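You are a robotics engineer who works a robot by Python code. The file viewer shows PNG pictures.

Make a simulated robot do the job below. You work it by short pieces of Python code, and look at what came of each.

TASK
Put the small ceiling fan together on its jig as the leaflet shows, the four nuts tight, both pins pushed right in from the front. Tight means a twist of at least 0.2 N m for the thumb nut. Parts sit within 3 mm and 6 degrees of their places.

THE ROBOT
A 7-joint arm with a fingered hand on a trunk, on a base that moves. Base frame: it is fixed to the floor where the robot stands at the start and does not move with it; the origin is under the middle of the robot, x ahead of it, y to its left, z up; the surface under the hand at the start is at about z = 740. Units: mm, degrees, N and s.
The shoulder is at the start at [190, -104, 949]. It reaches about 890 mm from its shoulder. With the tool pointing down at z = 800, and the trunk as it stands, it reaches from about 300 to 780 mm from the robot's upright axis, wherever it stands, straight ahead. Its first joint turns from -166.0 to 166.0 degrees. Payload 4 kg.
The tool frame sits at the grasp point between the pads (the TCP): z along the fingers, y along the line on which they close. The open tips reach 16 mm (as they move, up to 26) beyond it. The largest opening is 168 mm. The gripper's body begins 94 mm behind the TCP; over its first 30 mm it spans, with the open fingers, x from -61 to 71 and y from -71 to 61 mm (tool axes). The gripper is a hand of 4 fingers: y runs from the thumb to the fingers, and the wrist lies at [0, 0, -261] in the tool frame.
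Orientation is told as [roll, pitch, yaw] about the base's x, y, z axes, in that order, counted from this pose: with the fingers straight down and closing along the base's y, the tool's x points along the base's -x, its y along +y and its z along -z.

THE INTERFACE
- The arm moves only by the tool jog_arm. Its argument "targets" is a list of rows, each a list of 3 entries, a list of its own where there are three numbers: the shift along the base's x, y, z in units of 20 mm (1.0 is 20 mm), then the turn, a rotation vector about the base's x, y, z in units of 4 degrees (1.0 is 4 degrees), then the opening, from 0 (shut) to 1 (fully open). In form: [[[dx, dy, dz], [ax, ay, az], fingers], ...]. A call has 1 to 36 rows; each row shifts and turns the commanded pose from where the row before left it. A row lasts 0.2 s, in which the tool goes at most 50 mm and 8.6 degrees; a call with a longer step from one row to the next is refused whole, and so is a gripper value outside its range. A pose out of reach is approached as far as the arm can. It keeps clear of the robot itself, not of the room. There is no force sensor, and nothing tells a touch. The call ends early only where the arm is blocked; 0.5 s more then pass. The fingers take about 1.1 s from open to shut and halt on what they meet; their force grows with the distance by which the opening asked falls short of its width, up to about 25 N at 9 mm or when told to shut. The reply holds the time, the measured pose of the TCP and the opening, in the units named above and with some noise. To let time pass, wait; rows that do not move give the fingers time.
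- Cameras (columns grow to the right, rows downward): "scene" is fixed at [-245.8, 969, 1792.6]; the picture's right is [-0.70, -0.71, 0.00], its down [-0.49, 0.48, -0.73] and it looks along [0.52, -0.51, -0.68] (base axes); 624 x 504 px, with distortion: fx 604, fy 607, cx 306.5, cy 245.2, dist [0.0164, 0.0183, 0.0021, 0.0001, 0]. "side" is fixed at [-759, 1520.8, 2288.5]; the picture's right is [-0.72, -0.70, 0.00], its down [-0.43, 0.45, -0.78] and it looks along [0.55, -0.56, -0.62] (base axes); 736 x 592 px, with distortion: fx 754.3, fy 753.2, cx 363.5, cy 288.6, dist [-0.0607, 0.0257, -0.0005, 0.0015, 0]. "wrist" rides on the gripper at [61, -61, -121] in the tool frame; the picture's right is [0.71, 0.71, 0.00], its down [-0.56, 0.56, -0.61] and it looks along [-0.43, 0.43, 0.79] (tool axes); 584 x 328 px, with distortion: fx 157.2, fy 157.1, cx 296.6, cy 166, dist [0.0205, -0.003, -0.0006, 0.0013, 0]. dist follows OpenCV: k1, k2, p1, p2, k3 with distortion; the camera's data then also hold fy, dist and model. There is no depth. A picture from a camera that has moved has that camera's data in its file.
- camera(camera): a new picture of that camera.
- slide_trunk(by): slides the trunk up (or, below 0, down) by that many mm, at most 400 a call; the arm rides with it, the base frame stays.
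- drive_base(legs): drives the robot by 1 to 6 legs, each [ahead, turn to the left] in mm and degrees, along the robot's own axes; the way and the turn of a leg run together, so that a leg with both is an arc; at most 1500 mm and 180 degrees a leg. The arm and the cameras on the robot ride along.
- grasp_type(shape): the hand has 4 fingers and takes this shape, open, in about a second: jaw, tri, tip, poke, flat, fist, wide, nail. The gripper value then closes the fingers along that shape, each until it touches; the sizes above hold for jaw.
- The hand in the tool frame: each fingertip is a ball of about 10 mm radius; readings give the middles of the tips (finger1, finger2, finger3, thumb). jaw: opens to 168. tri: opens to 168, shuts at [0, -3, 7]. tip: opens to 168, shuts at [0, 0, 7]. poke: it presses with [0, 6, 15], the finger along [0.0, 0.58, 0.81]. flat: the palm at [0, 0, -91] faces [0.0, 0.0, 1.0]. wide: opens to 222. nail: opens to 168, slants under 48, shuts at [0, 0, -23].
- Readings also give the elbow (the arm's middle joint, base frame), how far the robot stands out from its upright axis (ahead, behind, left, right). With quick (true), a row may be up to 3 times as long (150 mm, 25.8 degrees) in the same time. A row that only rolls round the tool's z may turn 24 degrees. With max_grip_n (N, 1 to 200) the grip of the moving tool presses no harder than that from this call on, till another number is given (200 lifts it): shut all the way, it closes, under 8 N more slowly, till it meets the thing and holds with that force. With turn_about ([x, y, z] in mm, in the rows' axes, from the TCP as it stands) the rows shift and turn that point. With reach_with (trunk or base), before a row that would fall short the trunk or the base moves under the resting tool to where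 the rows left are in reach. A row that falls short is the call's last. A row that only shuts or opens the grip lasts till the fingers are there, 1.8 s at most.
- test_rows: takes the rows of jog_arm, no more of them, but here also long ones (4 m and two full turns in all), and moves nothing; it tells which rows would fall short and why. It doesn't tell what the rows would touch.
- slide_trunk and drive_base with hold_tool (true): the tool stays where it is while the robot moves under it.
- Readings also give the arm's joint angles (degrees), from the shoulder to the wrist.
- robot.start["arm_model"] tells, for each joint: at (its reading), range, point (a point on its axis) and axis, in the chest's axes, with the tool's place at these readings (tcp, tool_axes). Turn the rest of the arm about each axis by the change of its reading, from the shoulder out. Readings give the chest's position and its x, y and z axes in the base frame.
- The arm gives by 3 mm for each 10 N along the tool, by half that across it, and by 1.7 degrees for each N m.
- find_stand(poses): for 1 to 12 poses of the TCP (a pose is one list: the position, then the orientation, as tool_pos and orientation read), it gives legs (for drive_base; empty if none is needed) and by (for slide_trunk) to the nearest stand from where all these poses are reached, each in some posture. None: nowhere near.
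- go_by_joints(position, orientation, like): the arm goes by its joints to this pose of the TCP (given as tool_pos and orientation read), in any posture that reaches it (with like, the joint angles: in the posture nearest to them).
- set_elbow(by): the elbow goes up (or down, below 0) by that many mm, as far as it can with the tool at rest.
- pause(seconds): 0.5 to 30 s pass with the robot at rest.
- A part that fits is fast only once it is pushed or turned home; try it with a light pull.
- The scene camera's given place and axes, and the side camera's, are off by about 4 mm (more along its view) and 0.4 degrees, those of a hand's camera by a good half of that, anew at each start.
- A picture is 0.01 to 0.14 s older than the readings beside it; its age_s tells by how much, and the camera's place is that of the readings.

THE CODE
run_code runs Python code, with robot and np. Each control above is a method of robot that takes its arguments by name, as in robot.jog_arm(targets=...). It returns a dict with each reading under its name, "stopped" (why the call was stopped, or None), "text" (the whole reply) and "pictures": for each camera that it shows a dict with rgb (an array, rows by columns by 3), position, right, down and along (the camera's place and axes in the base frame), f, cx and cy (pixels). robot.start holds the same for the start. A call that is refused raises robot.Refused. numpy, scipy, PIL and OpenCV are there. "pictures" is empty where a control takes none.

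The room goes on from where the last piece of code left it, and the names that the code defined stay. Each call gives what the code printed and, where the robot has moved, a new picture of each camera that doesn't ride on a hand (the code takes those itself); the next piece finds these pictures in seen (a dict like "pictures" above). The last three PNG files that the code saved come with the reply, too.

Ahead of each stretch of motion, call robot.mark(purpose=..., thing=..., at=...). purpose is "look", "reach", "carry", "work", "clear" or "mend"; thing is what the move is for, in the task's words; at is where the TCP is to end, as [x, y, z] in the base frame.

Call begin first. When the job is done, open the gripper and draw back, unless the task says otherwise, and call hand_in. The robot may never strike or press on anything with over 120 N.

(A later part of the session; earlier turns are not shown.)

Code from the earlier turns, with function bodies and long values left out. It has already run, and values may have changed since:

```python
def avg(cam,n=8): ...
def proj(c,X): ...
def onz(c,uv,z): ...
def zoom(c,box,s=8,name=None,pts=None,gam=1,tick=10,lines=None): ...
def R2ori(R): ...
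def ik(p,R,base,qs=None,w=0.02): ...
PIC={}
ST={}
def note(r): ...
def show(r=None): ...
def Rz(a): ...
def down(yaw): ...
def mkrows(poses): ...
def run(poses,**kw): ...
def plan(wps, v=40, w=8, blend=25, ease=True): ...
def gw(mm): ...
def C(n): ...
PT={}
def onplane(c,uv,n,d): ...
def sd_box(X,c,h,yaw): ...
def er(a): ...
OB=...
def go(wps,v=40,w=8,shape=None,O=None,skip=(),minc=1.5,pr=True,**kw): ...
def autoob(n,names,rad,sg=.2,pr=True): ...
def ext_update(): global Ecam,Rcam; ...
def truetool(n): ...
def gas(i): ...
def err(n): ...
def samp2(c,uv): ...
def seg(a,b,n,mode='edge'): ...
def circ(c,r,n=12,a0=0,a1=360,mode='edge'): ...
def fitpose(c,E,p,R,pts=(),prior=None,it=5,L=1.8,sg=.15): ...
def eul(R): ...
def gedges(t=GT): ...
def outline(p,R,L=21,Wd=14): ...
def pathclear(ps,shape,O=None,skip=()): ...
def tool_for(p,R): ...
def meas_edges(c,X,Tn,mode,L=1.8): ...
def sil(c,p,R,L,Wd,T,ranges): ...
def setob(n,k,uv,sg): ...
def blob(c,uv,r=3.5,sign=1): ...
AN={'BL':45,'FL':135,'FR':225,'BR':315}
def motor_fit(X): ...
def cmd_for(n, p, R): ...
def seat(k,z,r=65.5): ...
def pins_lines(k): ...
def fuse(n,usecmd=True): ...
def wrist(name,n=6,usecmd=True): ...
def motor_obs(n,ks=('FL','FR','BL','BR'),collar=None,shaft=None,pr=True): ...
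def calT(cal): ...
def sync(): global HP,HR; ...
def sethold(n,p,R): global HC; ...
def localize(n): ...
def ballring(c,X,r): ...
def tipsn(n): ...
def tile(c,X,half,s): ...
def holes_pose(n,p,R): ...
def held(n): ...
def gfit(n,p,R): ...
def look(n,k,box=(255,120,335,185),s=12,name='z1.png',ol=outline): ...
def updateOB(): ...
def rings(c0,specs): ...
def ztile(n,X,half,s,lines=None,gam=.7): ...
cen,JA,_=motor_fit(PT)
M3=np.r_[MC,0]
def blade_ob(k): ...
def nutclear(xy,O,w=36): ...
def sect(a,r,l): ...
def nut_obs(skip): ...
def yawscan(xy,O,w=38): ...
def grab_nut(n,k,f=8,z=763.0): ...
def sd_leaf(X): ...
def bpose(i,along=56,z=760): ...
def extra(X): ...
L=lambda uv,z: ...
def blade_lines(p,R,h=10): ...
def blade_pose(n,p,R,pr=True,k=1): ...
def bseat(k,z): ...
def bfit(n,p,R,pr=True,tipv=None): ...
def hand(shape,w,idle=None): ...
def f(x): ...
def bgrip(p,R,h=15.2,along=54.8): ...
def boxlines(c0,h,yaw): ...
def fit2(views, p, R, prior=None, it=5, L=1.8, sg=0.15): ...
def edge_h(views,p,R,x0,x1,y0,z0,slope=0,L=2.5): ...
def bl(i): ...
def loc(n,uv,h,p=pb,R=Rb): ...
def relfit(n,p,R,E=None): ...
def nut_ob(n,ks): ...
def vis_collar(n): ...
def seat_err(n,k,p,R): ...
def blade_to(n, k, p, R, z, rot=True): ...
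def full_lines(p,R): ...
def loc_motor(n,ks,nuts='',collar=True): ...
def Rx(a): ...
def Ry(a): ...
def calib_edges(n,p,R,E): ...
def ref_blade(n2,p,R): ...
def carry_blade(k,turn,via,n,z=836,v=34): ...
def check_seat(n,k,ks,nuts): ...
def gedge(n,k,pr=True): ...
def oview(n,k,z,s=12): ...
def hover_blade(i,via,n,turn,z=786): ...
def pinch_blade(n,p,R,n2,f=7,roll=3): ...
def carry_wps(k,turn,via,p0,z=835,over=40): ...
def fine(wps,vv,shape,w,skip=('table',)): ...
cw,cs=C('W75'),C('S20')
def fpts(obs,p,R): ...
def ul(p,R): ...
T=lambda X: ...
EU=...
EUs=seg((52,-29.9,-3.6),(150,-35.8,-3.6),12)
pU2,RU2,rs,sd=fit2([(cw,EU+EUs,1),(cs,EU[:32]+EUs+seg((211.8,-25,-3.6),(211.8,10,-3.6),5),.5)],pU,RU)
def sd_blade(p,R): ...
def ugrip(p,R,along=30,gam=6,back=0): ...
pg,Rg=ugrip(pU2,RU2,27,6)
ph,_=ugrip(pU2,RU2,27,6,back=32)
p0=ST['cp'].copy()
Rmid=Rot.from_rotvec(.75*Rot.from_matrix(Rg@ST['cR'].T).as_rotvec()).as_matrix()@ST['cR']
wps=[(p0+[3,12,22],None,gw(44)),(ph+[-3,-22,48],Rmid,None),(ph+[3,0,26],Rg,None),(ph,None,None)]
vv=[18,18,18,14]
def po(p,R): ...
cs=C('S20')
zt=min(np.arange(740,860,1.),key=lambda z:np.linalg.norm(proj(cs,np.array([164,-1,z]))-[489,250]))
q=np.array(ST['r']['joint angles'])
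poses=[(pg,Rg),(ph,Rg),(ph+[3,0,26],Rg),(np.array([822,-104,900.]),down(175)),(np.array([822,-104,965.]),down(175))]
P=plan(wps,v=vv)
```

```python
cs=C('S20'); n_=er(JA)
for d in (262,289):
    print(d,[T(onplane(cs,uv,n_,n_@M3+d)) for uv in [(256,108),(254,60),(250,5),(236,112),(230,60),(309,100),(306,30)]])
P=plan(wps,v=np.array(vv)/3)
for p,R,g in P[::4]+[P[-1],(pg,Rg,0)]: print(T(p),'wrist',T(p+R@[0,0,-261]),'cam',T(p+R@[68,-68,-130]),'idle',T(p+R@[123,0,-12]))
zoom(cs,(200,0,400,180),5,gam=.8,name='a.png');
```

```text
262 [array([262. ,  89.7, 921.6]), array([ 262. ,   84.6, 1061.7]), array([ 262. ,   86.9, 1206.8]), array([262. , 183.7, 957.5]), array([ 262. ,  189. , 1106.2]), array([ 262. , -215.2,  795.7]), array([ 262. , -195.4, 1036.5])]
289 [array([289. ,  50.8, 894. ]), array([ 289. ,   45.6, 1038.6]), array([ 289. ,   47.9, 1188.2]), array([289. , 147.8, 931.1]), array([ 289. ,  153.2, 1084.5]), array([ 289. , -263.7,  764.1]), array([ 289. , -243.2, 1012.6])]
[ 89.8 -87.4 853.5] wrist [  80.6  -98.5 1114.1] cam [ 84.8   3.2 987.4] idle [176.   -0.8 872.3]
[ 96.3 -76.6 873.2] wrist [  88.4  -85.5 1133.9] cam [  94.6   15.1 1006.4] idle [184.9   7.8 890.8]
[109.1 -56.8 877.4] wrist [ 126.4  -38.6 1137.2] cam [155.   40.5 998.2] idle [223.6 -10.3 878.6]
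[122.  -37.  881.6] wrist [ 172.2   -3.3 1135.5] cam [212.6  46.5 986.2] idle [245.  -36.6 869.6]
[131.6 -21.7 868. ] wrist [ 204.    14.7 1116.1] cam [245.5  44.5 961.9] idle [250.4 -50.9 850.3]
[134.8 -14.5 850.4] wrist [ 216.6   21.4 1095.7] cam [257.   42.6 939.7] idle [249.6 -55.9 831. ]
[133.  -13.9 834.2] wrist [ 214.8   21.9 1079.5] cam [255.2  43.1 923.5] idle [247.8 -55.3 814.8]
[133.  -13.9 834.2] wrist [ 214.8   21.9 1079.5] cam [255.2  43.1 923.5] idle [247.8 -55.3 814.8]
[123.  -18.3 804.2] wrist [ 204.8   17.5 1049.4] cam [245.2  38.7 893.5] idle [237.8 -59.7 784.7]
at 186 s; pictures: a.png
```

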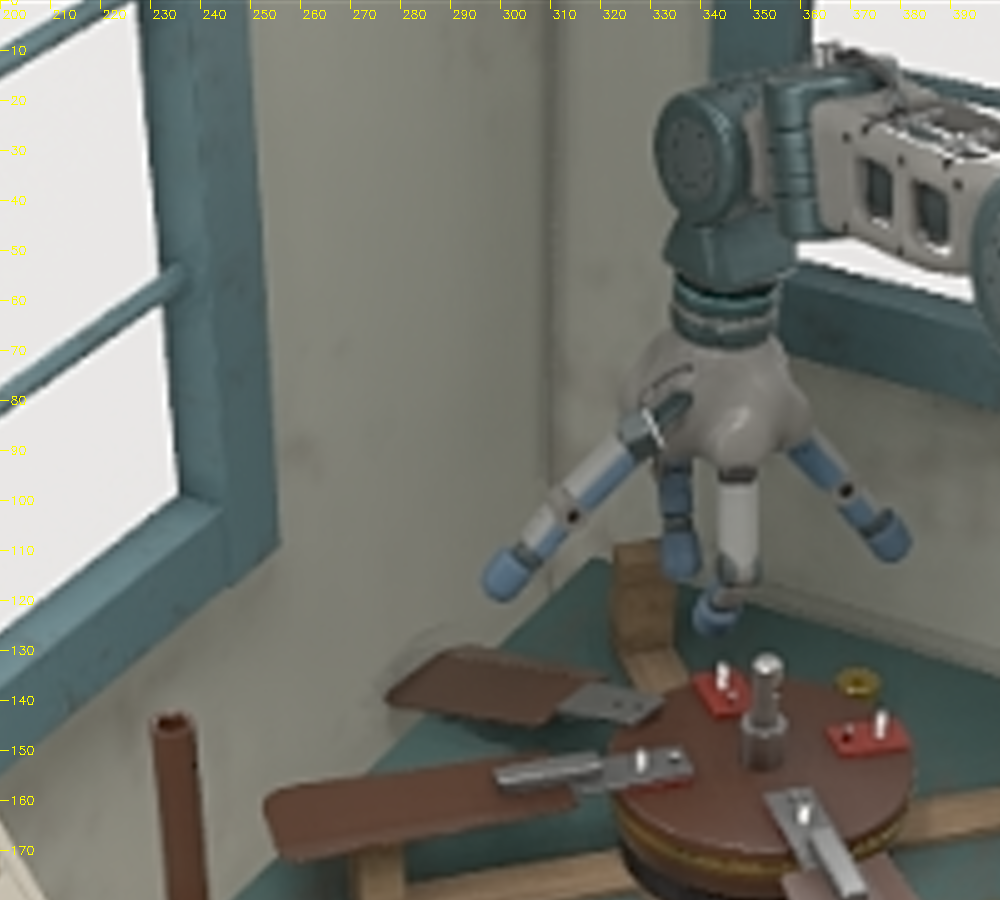

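```python
OB['frame']=lambda X:sd_box(X,M3+Rz(JA)@np.array([290,570,0])+[0,0,1400],np.array([30,500,495]),JA)
ph=pg+[1,4,26]
wps=[(p0+[3,12,22],None,gw(44)),(pg+[-2,-16,74],Rmid,None),(pg+[-1,2,48],Rg,None),(ph,None,None)]; vv=[18,18,16,12]
P=plan(wps,v=np.array(vv)/5,w=1.6); print({k:min(round(float((OB[k](hand('tip',44)[:,:3]@R.T+p)-hand('tip',44)[:,3]).min()),1) for p,R,g in P) for k in('frame','wallB','shaft','collar','fallen')})
go(wps,v=vv,shape='tip',minc=5); show(); wrist('W76')
c=C('W76'); zoom(c,(100,0,500,300),3,lines=ul(pU2,RU2)+[np.array([PT['collar']+13.05*er(a) for a in range(0,361,10)])],pts=[PT['d'+k] for k in AN],gam=.7,name='a.png');
```

```text
{'frame': 10.5, 'wallB': 17.7, 'shaft': 16.8, 'collar': 33.7, 'fallen': 17.9}
clearance (np.float64(10.5), 'frame', 36)
t 189.3 pos [822.4, -100.8, 831.0] ori [14.2, -15.1, 175.3] w 45.9 stop None
   q [17.0, -22.8, 58.2, 64.8, 36.2, 70.8, 65.8] tips [[123.6, -0.4, -12.6], [0.2, 32.6, 6.4], [-124.3, -0.2, -13.1], [-0.2, -32.0, 4.9]] trunk [-569.0, 21.0]
   cmd [823.16 -99.97 830.16] [ 13.96 -14.46 175.46] meas-cmd [-0.76 -0.83  0.84]
t 189.3 pos [822.4, -100.8, 831.0] ori [14.2, -15.1, 175.3] w 45.9 stop None
   q [17.0, -22.8, 58.2, 64.8, 36.2, 70.8, 65.8] tips [[123.6, -0.4, -12.6], [0.2, 32.6, 6.4], [-124.3, -0.2, -13.1], [-0.2, -32.0, 4.9]] trunk [-569.0, 21.0]
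   cmd [823.16 -99.97 830.16] [ 13.96 -14.46 175.46] meas-cmd [-0.76 -0.83  0.84]
at 189 s; pictures: scene, side, a.png
```

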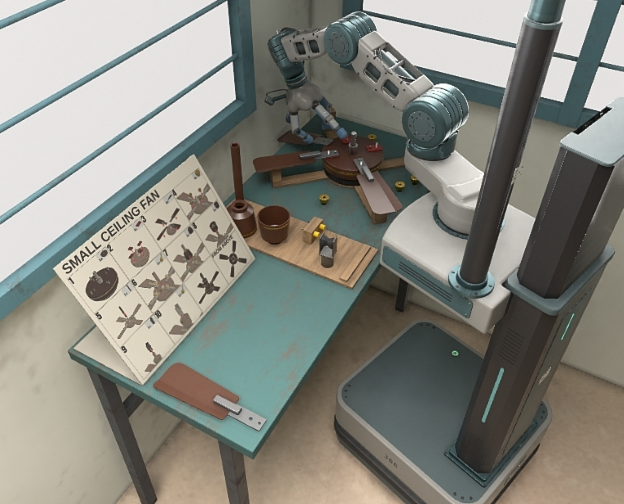

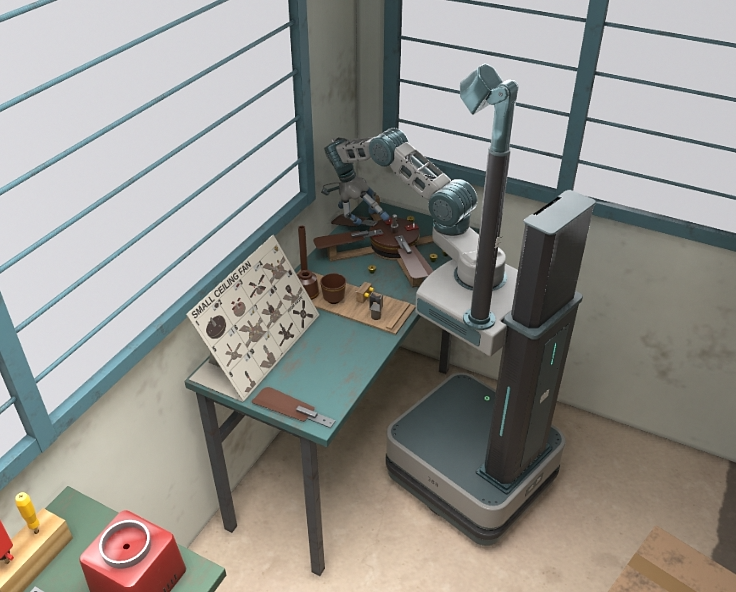

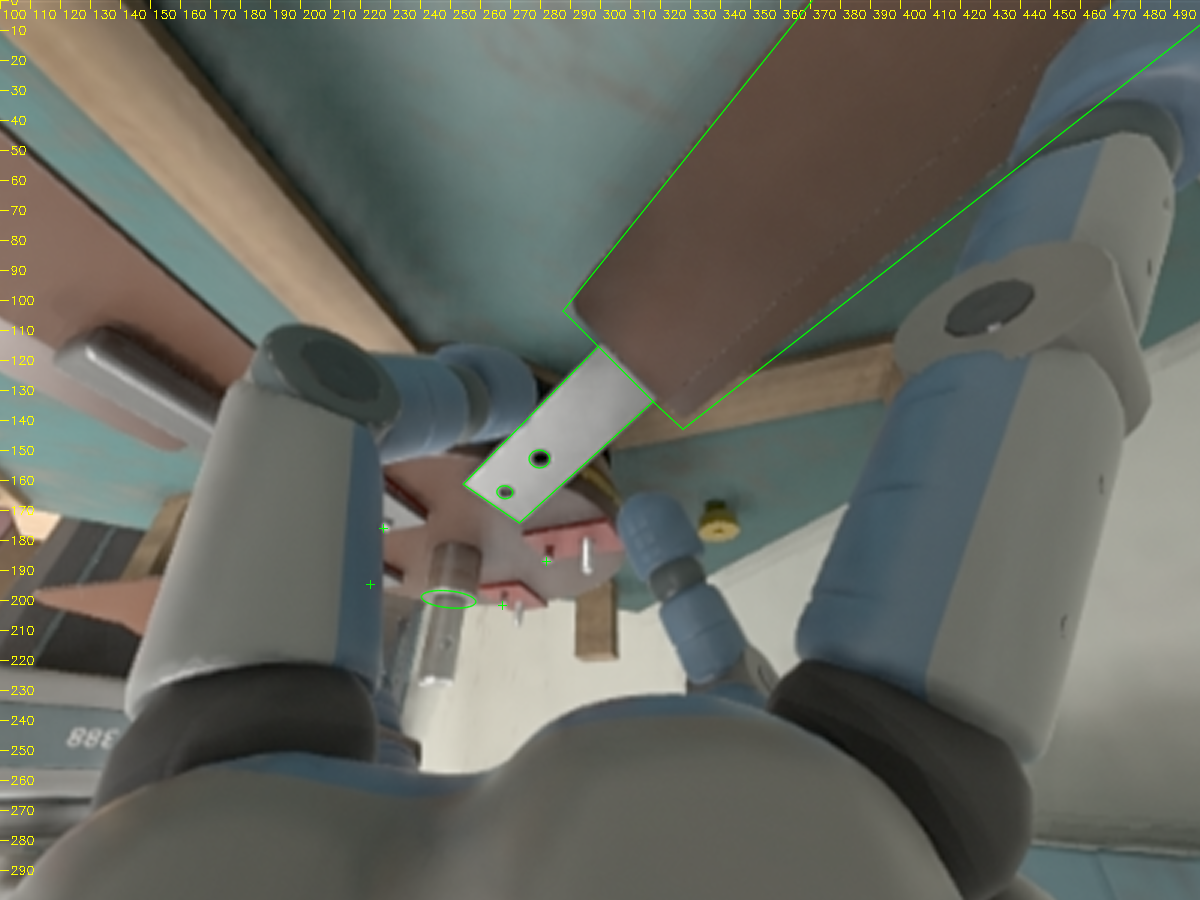

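```python
c=C('W76'); zoom(c,(220,135,350,235),10,pts=[PT['d'+k] for k in AN]+[PT['collar'],PT['shaftTop'],PT['nD']]+[PT['stud%stop'%k] for k in AN],lines=ul(pU2,RU2)+[np.array([PT['collar']+13.05*er(a) for a in range(0,361,10)])],gam=.8,name='a.png')
pU3,RU3,rs,sd=fit2([(cw,EU+EUs,1),(c,EU+EUs[:8],1)],pU2,RU2); print(pU3,eul(RU3@Rx(180)),rs,sd)
pU4,RU4,rs,sd=fit2([(c,EU+EUs[:8],1)],pU2,RU2); print(pU4,eul(RU4@Rx(180)),rs,sd)
pt,Rt=truetool('W76'); print(err('W76'),R2ori(Rt))
for p,R in((pU2,RU2),(pU3,RU3),(pU4,RU4)): print([(Rt.T@(p+R@[27,y,-1.8]-pt)).round(1) for y in(-13.75,13.75)])
```

```text
[ 794.69 -103.2   805.73] [-14.89  20.67  -5.89] 0.3144474272533533 [0.04 0.03 0.08 0.31 0.1  0.14]
[ 796.97 -102.06  807.3 ] [-13.17  19.37  -5.14] 0.23788704919240594 [0.71 0.43 0.48 0.73 0.43 0.29]
[-0.33 -0.04  0.67] [ 14.15 -15.03 175.28]
[array([  6.6, -16.2,  32.5]), array([ 6.7, 11.3, 32.6])]
[array([  6.6, -16.3,  32.8]), array([ 6.8, 11.2, 32.7])]
[array([  8.3, -17.2,  29.5]), array([ 8.6, 10.3, 30. ])]
at 189 s; pictures: a.png
```

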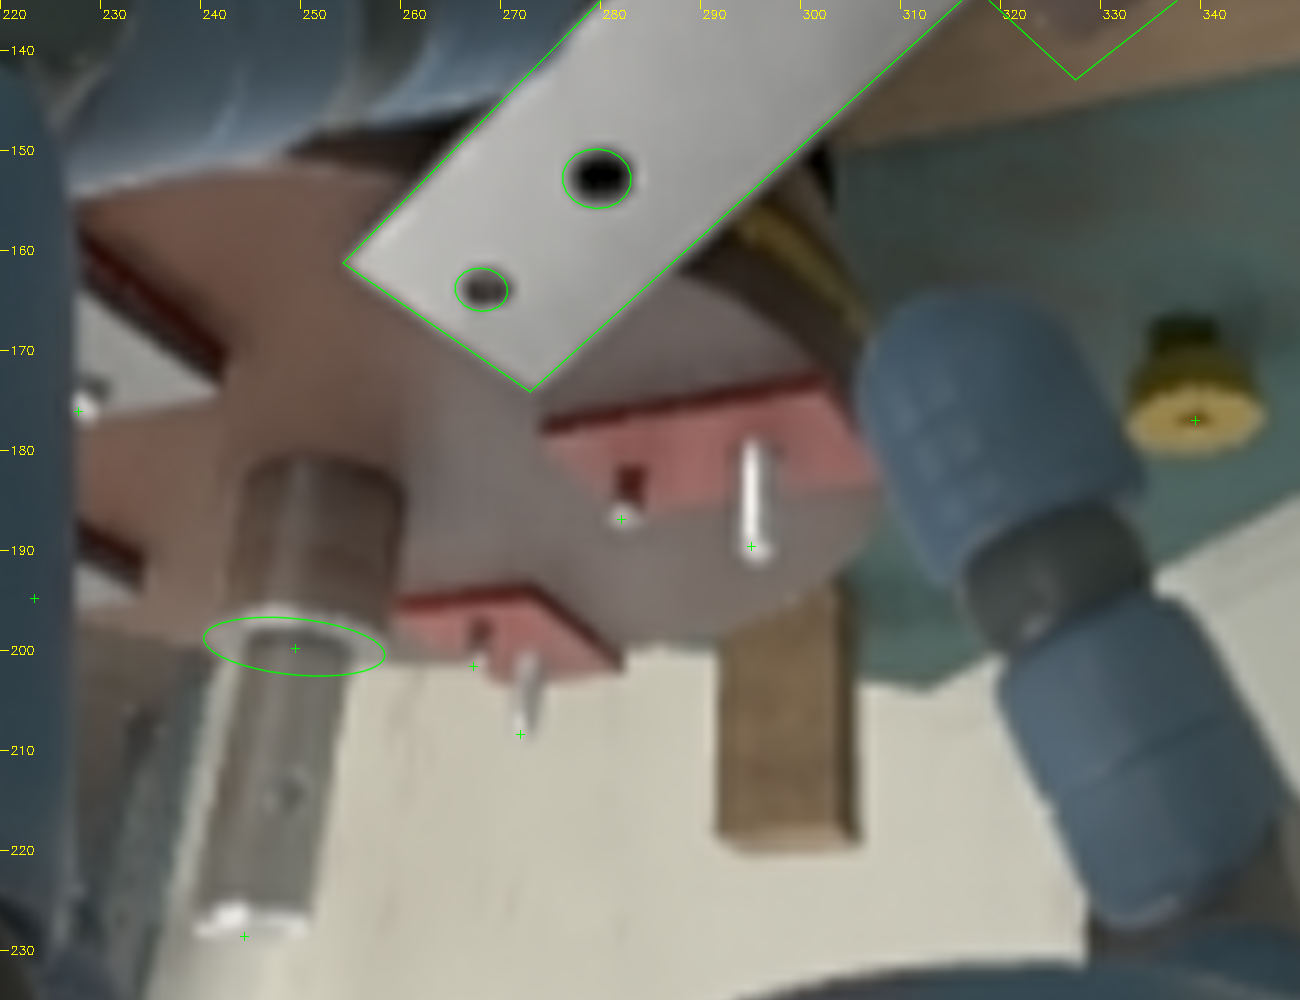

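```python
pg,Rg=ugrip(pU3,RU3,27,6); pc,cR=cmd_for('W76',pg,Rg); print(pc,R2ori(cR))
go([(pc-Rg@[0,0,10],cR,None),(pc,None,None)],v=[9,5],shape='tip',minc=3); show(); wrist('W77')
c=C('W77'); pt,Rt=truetool('W77'); T_=tipsn('W77')
pU4,RU4,rs,sd=fit2([(cw,EU+EUs,1),(c,EU[12:]+EUs[:5],1)],pU3,RU3); print(pU4,eul(RU4@Rx(180)),rs,err('W77'))
for p,R in((pU3,RU3),(pU4,RU4)): print([(Rt.T@(p+R@[27,y,-1.8]-pt)).round(1) for y in(-13.75,13.75)])
zoom(c,(220,100,360,240),7,lines=ul(pU3,RU3)+[ballring(c,x,10) for x in T_[[1,3]]],pts=[PT['d'+k] for k in AN]+[PT['collar'],PT['shaftTop'],PT['nD']],gam=.8,name='a.png');
```

```text
[ 822.54 -103.86  803.24] [ 14.21 -14.29 175.88]
clearance (np.float64(6.9), 'fallen', 12)
t 190.6 pos [822.0, -103.5, 803.7] ori [14.4, -14.8, 175.7] w 45.9 stop None
   q [17.6, -23.0, 60.7, 65.9, 32.1, 67.3, 69.6] tips [[123.6, -0.4, -12.6], [0.2, 32.6, 6.4], [-124.3, -0.2, -13.1], [-0.2, -32.0, 4.9]] trunk [-569.0, 21.0]
   cmd [ 822.54 -103.86  803.24] [ 14.21 -14.29 175.88] meas-cmd [-0.54  0.36  0.46]
t 190.6 pos [822.0, -103.5, 803.7] ori [14.4, -14.8, 175.7] w 45.9 stop None
   q [17.6, -23.0, 60.7, 65.9, 32.1, 67.3, 69.6] tips [[123.6, -0.4, -12.6], [0.2, 32.6, 6.4], [-124.3, -0.2, -13.1], [-0.2, -32.0, 4.9]] trunk [-569.0, 21.0]
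   cmd [ 822.54 -103.86  803.24] [ 14.21 -14.29 175.88] meas-cmd [-0.54  0.36  0.46]
[ 794.44 -103.    804.88] [-13.36  21.37  -5.93] 0.32823150779506644 [-0.01  0.21  0.25]
[array([ -0.4, -13.4,   6.2]), array([-0.4, 14.1,  6.3])]
[array([ -0.5, -13.8,   7. ]), array([-0.5, 13.7,  7.8])]
at 191 s; pictures: scene, side, a.png
```

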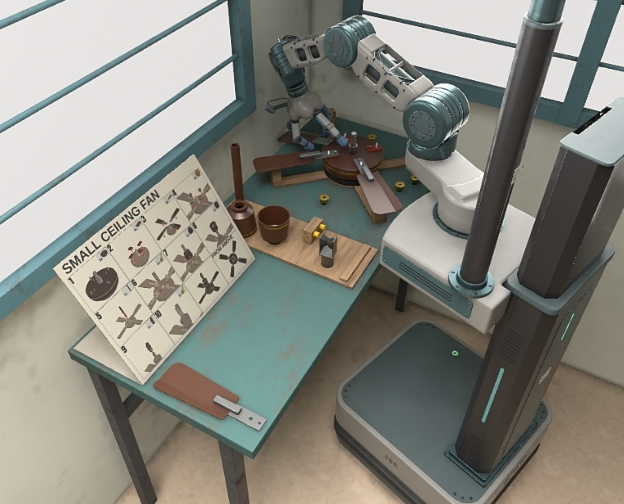

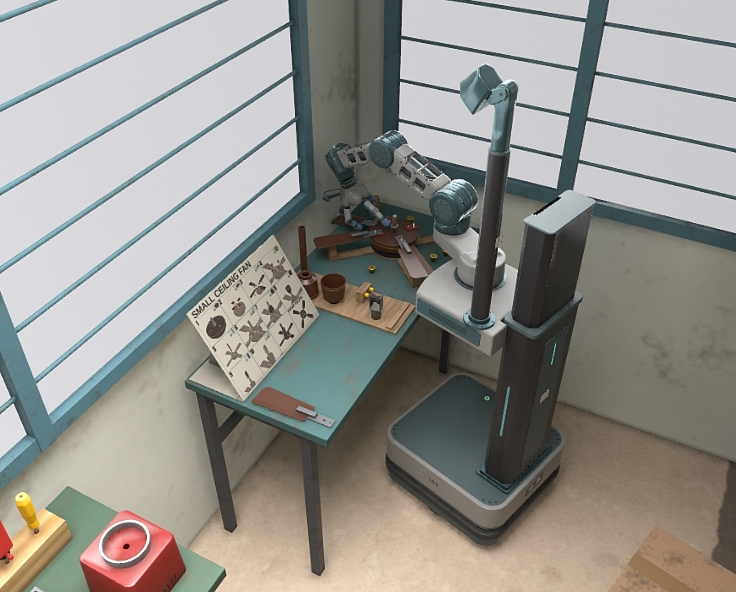

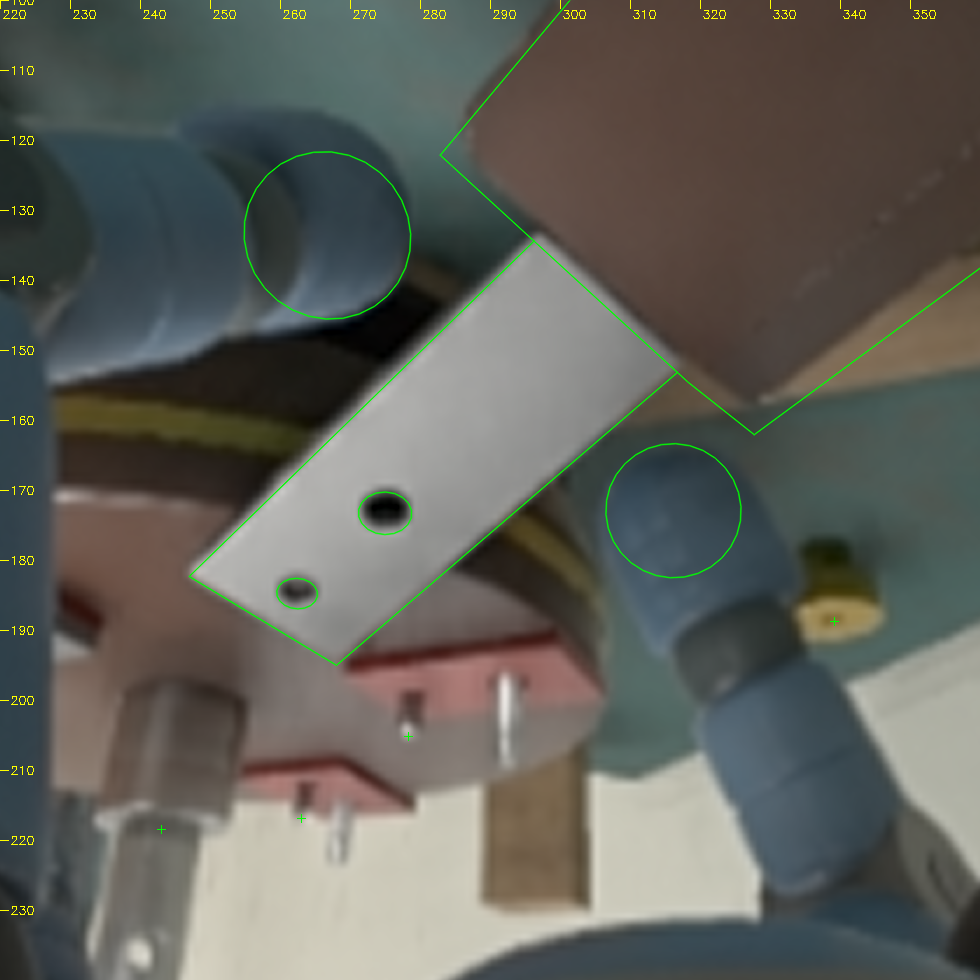

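```python
pc=ST['cp']+ST['cR']@[0,0,.5]
run([(pc,ST['cR'],ST['g'])]); run([(pc,ST['cR'],0.0)],max_grip_n=6); show(); note(robot.pause(seconds=1.3)); show(); ST['held']=26
wrist('W78'); c=C('W78'); T_=tipsn('W78')
zoom(c,(220,100,360,240),7,lines=ul(pU3,RU3)+[ballring(c,x,10) for x in T_[[1,3]]],gam=.8,name='a.png');
```

```text
t 192.6 pos [821.6, -104.5, 803.1] ori [14.4, -14.7, 175.6] w 25.3 stop None
   q [17.9, -23.1, 60.4, 66.3, 31.6, 67.0, 70.0] tips [[112.1, -0.1, -3.0], [0.3, 23.1, 6.4], [-112.0, -0.4, -3.8], [-0.4, -20.1, 6.2]] trunk [-569.0, 21.0]
   cmd [ 822.41 -103.98  802.77] [ 14.21 -14.29 175.88] meas-cmd [-0.81 -0.52  0.33]
t 193.9 pos [821.7, -104.5, 803.1] ori [14.3, -14.7, 175.6] w 25.3 stop None
   q [17.9, -23.1, 60.4, 66.3, 31.6, 67.0, 70.0] tips [[99.8, 0.0, 3.6], [0.3, 23.1, 6.4], [-98.0, -0.2, 5.9], [-0.4, -20.1, 6.2]] trunk [-569.0, 21.0]
   cmd [ 822.41 -103.98  802.77] [ 14.21 -14.29 175.88] meas-cmd [-0.71 -0.52  0.33]
at 194 s; pictures: scene, side, a.png
```

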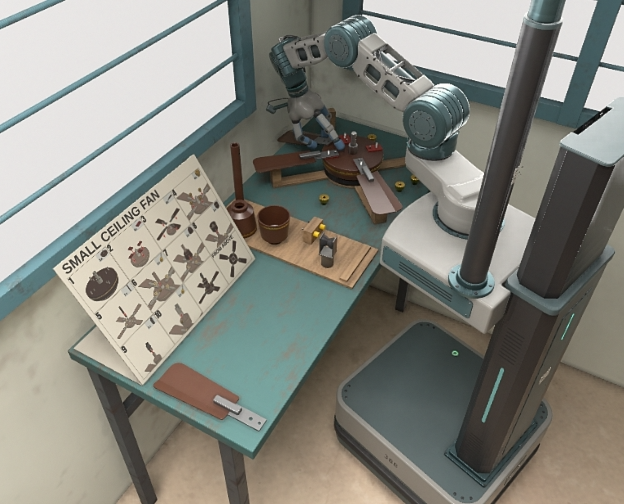

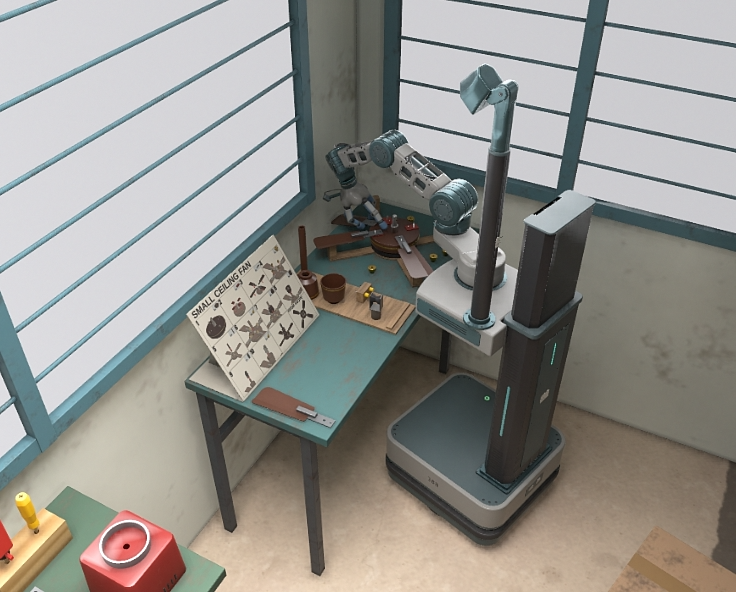

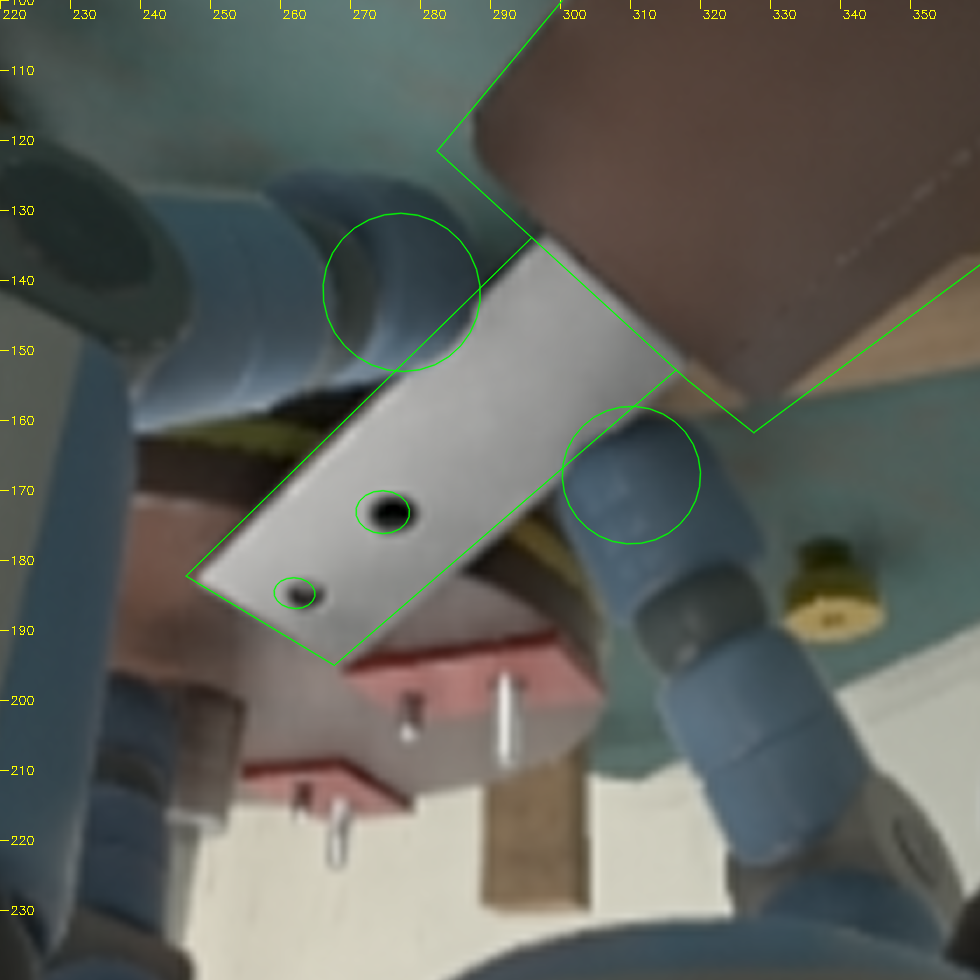

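```python
def tipmid(): return ST['cp']+ST['cR']@[0,0,6.3]
def pose_at(pm,R): return np.array(pm,float)-R@[0,0,6.3]
pm0=tipmid(); R1_=Rz(-8)@Ry(10)@Rx(-5)@Rx(180)
wps=[(pose_at(pm0+[-1,0,14],ST['cR']),None,None),(pose_at(pm0+[-6,1,46],R1_),R1_,None)]; vv=[6,10]
print(R2ori(R1_),fine(wps,vv,'tipc',26,skip=('fallen',)))
go(wps,v=vv,w=4,shape='tipc',skip=('fallen',),minc=-1); show(); wrist('W79',4); PIC['S21']=avg('scene',6)
zoom(C('W79'),(150,0,450,260),4,gam=.8,name='a.png'); zoom(C('S21'),(240,70,400,190),7,gam=.7,name='b.png');
```

```text
[  5. -10. 172.] {'bladeBL': 1.1, 'collar': 13.6, 'shaft': 18.8}
clearance (np.float64(1.4), 'bladeBL', 0)
t 195.9 pos [816.3, -105.9, 849.1] ori [5.3, -10.5, 171.8] w 25.2 stop None
   q [27.3, -27.2, 47.9, 76.2, 9.5, 66.8, 89.3] tips [[97.0, 0.5, 5.4], [-0.3, 22.2, 6.1], [-96.9, -0.3, 5.4], [-0.4, -20.0, 7.5]] trunk [-569.0, 21.0]
   cmd [ 815.95 -104.02  849.03] [  5. -10. 172.] meas-cmd [ 0.35 -1.88  0.07]
t 195.9 pos [816.3, -105.9, 849.1] ori [5.3, -10.5, 171.8] w 25.2 stop None
   q [27.3, -27.2, 47.9, 76.2, 9.5, 66.8, 89.3] tips [[97.0, 0.5, 5.4], [-0.3, 22.2, 6.1], [-96.9, -0.3, 5.4], [-0.4, -20.0, 7.5]] trunk [-569.0, 21.0]
   cmd [ 815.95 -104.02  849.03] [  5. -10. 172.] meas-cmd [ 0.35 -1.88  0.07]
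at 196 s; pictures: scene, side, a.png, b.png
```

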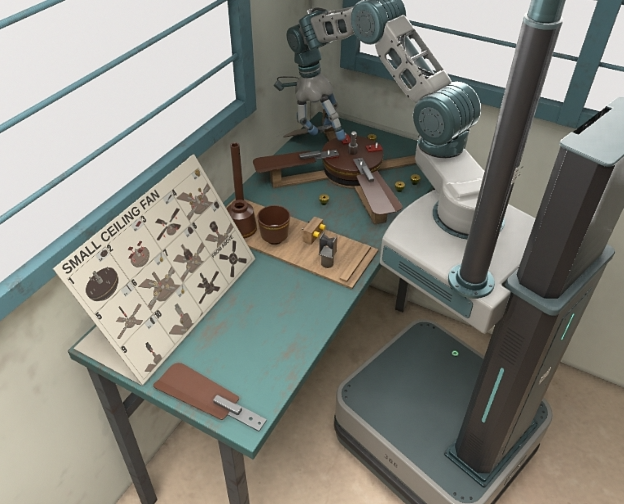

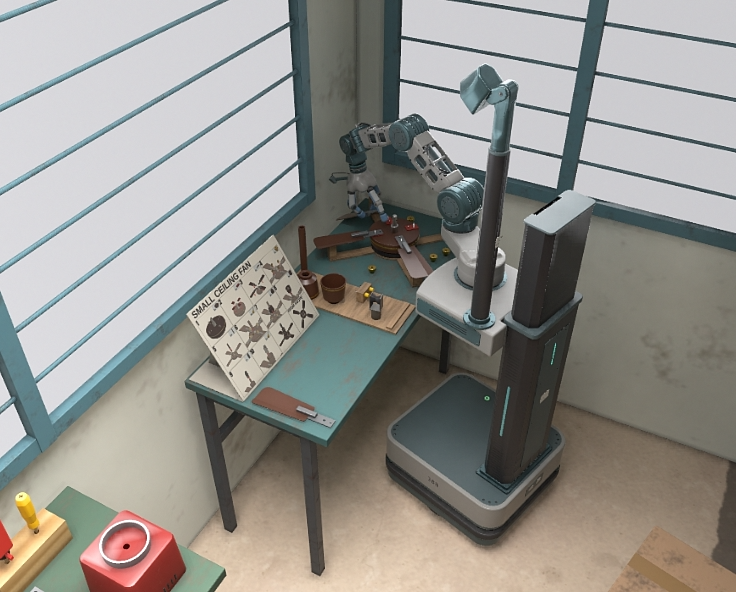

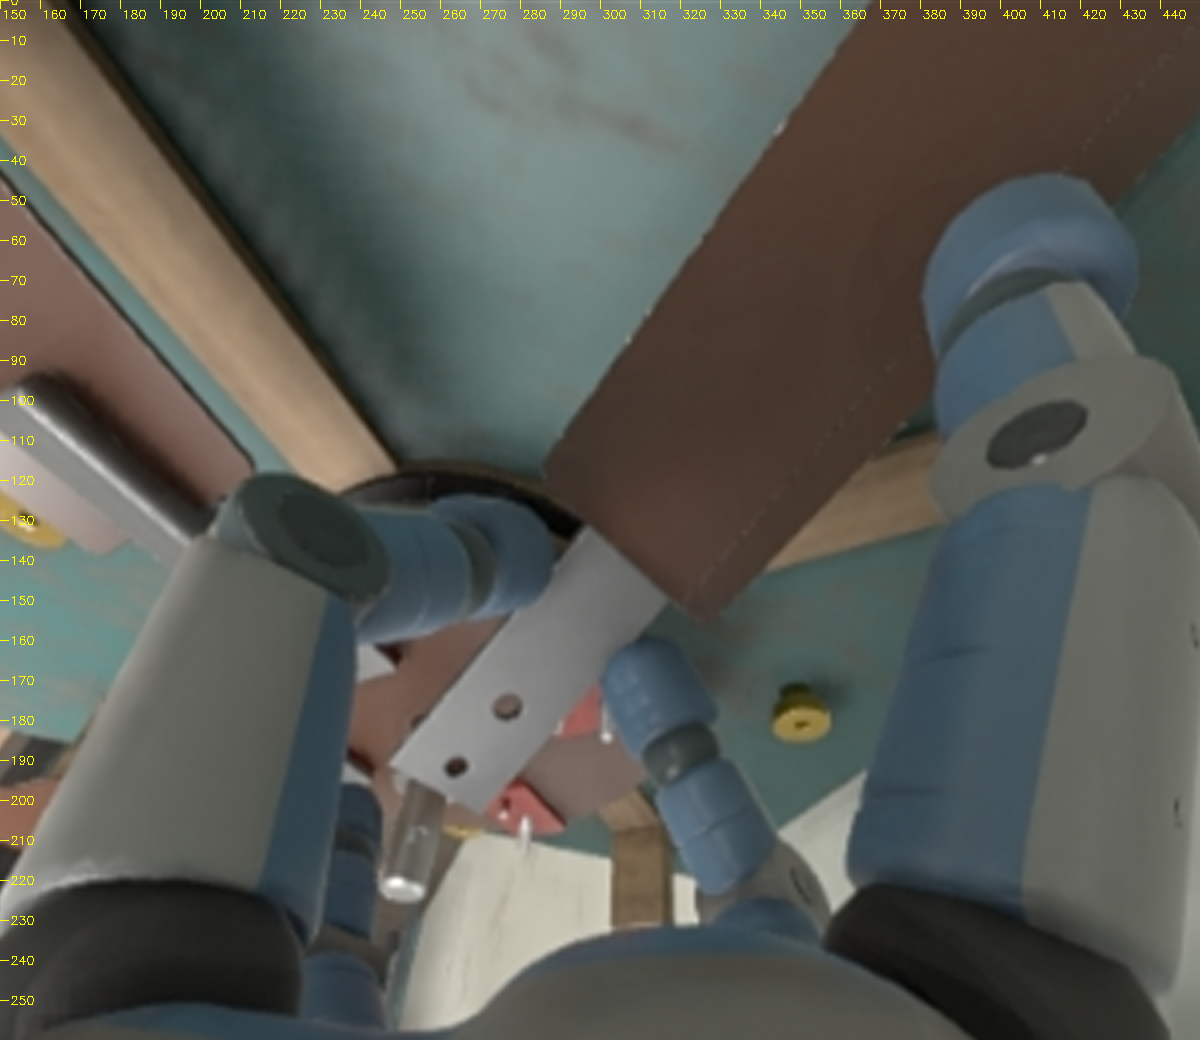

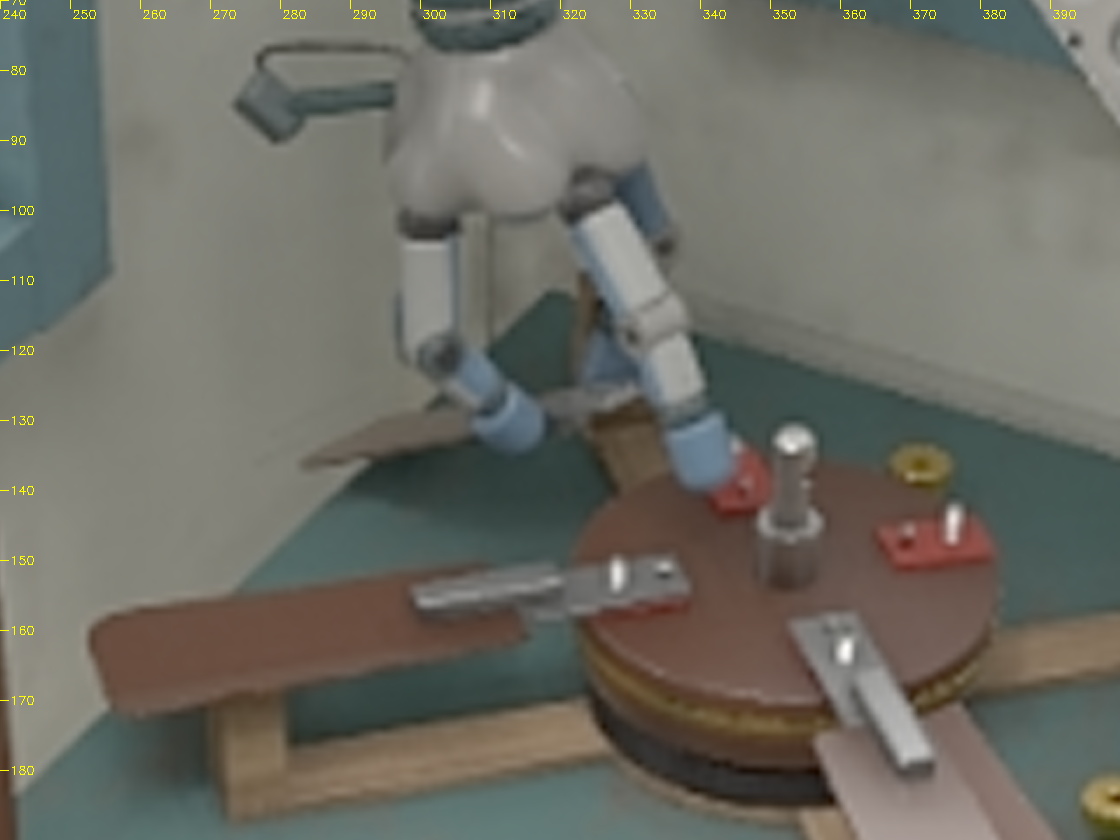

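```python
def hang_pose(n,gam,along=27,yoff=1.0):
    pt,Rt=truetool(n); R=Rt@Ry(-gam); return pt+Rt@[0,yoff,6.6]-R@[along,0,-1.8],R
c=C('W79'); ph,Rh=hang_pose('W79',22)
obs=[(c,(-20,0,-3.6),(264,191.5),.3),(c,(0,0,-3.6),(276.8,176.5),.3),(c,(-27.6,-13.75,-3.6),(247.5,191),.5),(c,(-27.6,13.75,-3.6),(269.5,203),.7),(c,(44,-13.75,-3.6),(297,131.7),.5),(c,(44,13.75,-3.6),(317.5,150.5),.7)]
ph,Rh,rs=fpts(obs,ph,Rh); print(rs)
ph,Rh,rs,sd=fit2([(c,EU[:3]+EU[9:15]+EU[21:]+EUs[:9],1)],ph,Rh); print(eul(Rh@Rx(180)),rs,sd)
print('tips in blade',((tipsn('W79')-ph)@Rh)[[1,3]],'tip',T(ph+Rh@[211.8,-30,0]),T(ph+Rh@[205,38,5]))
zoom(c,(220,60,400,240),5,lines=ul(ph,Rh),gam=.8,name='a.png');
```

```text
[-0.3  0.1  0.6  0.2 -0.8 -0.5  0.8 -0.1 -0.   0.4 -0.3 -0.6]
[-5.19 30.83 -8.8 ] 0.39055375352866434 [0.61 0.29 0.39 0.67 0.48 0.37]
tips in blade [[ 25.35  22.28   0.18]
 [ 26.68 -19.9    1.55]] tip [271.5 -58.3 745.9] [ 237.5 -117.6  750.4]
at 196 s; pictures: a.png
```

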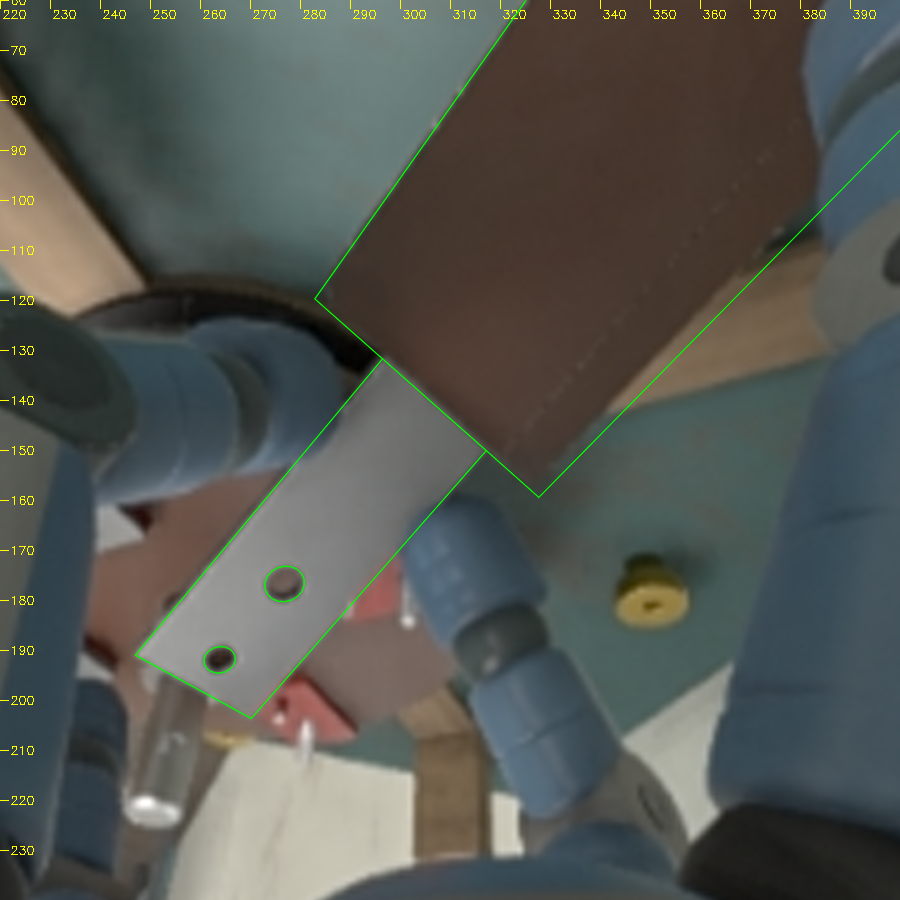

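```python
R2_=down(172)
wps=[(pose_at([812,-106,895],R2_),R2_,None),(pose_at([822,-112,925],R2_),None,None),(pose_at([826,-114,955],R2_),None,None)]
go(wps,v=[16,12,12],w=4,shape='tipc',skip=('fallen',)); show(); wrist('W80',4); PIC['S22']=avg('scene',6)
zoom(C('W80'),(150,0,450,260),4,gam=.8,name='a.png'); zoom(C('S22'),(240,40,400,190),7,gam=.7,name='b.png');
```

```text
clearance (np.float64(17.9), 'shaft', 4)
t 198.1 pos [826.8, -115.5, 962.5] ori [0.2, -0.5, 172.1] w 25.2 stop None
   q [30.4, -26.5, 30.4, 81.2, 0.3, 69.1, 93.8] tips [[97.0, 0.5, 5.4], [0.0, 22.9, 6.1], [-96.9, -0.3, 5.4], [-0.4, -20.0, 7.5]] trunk [-569.0, 21.0]
   cmd [ 826.  -114.   961.3] [  0.   0. 172.] meas-cmd [ 0.8 -1.5  1.2]
t 198.1 pos [826.8, -115.5, 962.5] ori [0.2, -0.5, 172.1] w 25.2 stop None
   q [30.4, -26.5, 30.4, 81.2, 0.3, 69.1, 93.8] tips [[97.0, 0.5, 5.4], [0.0, 22.9, 6.1], [-96.9, -0.3, 5.4], [-0.4, -20.0, 7.5]] trunk [-569.0, 21.0]
   cmd [ 826.  -114.   961.3] [  0.   0. 172.] meas-cmd [ 0.8 -1.5  1.2]
at 198 s; pictures: scene, side, a.png, b.png
```

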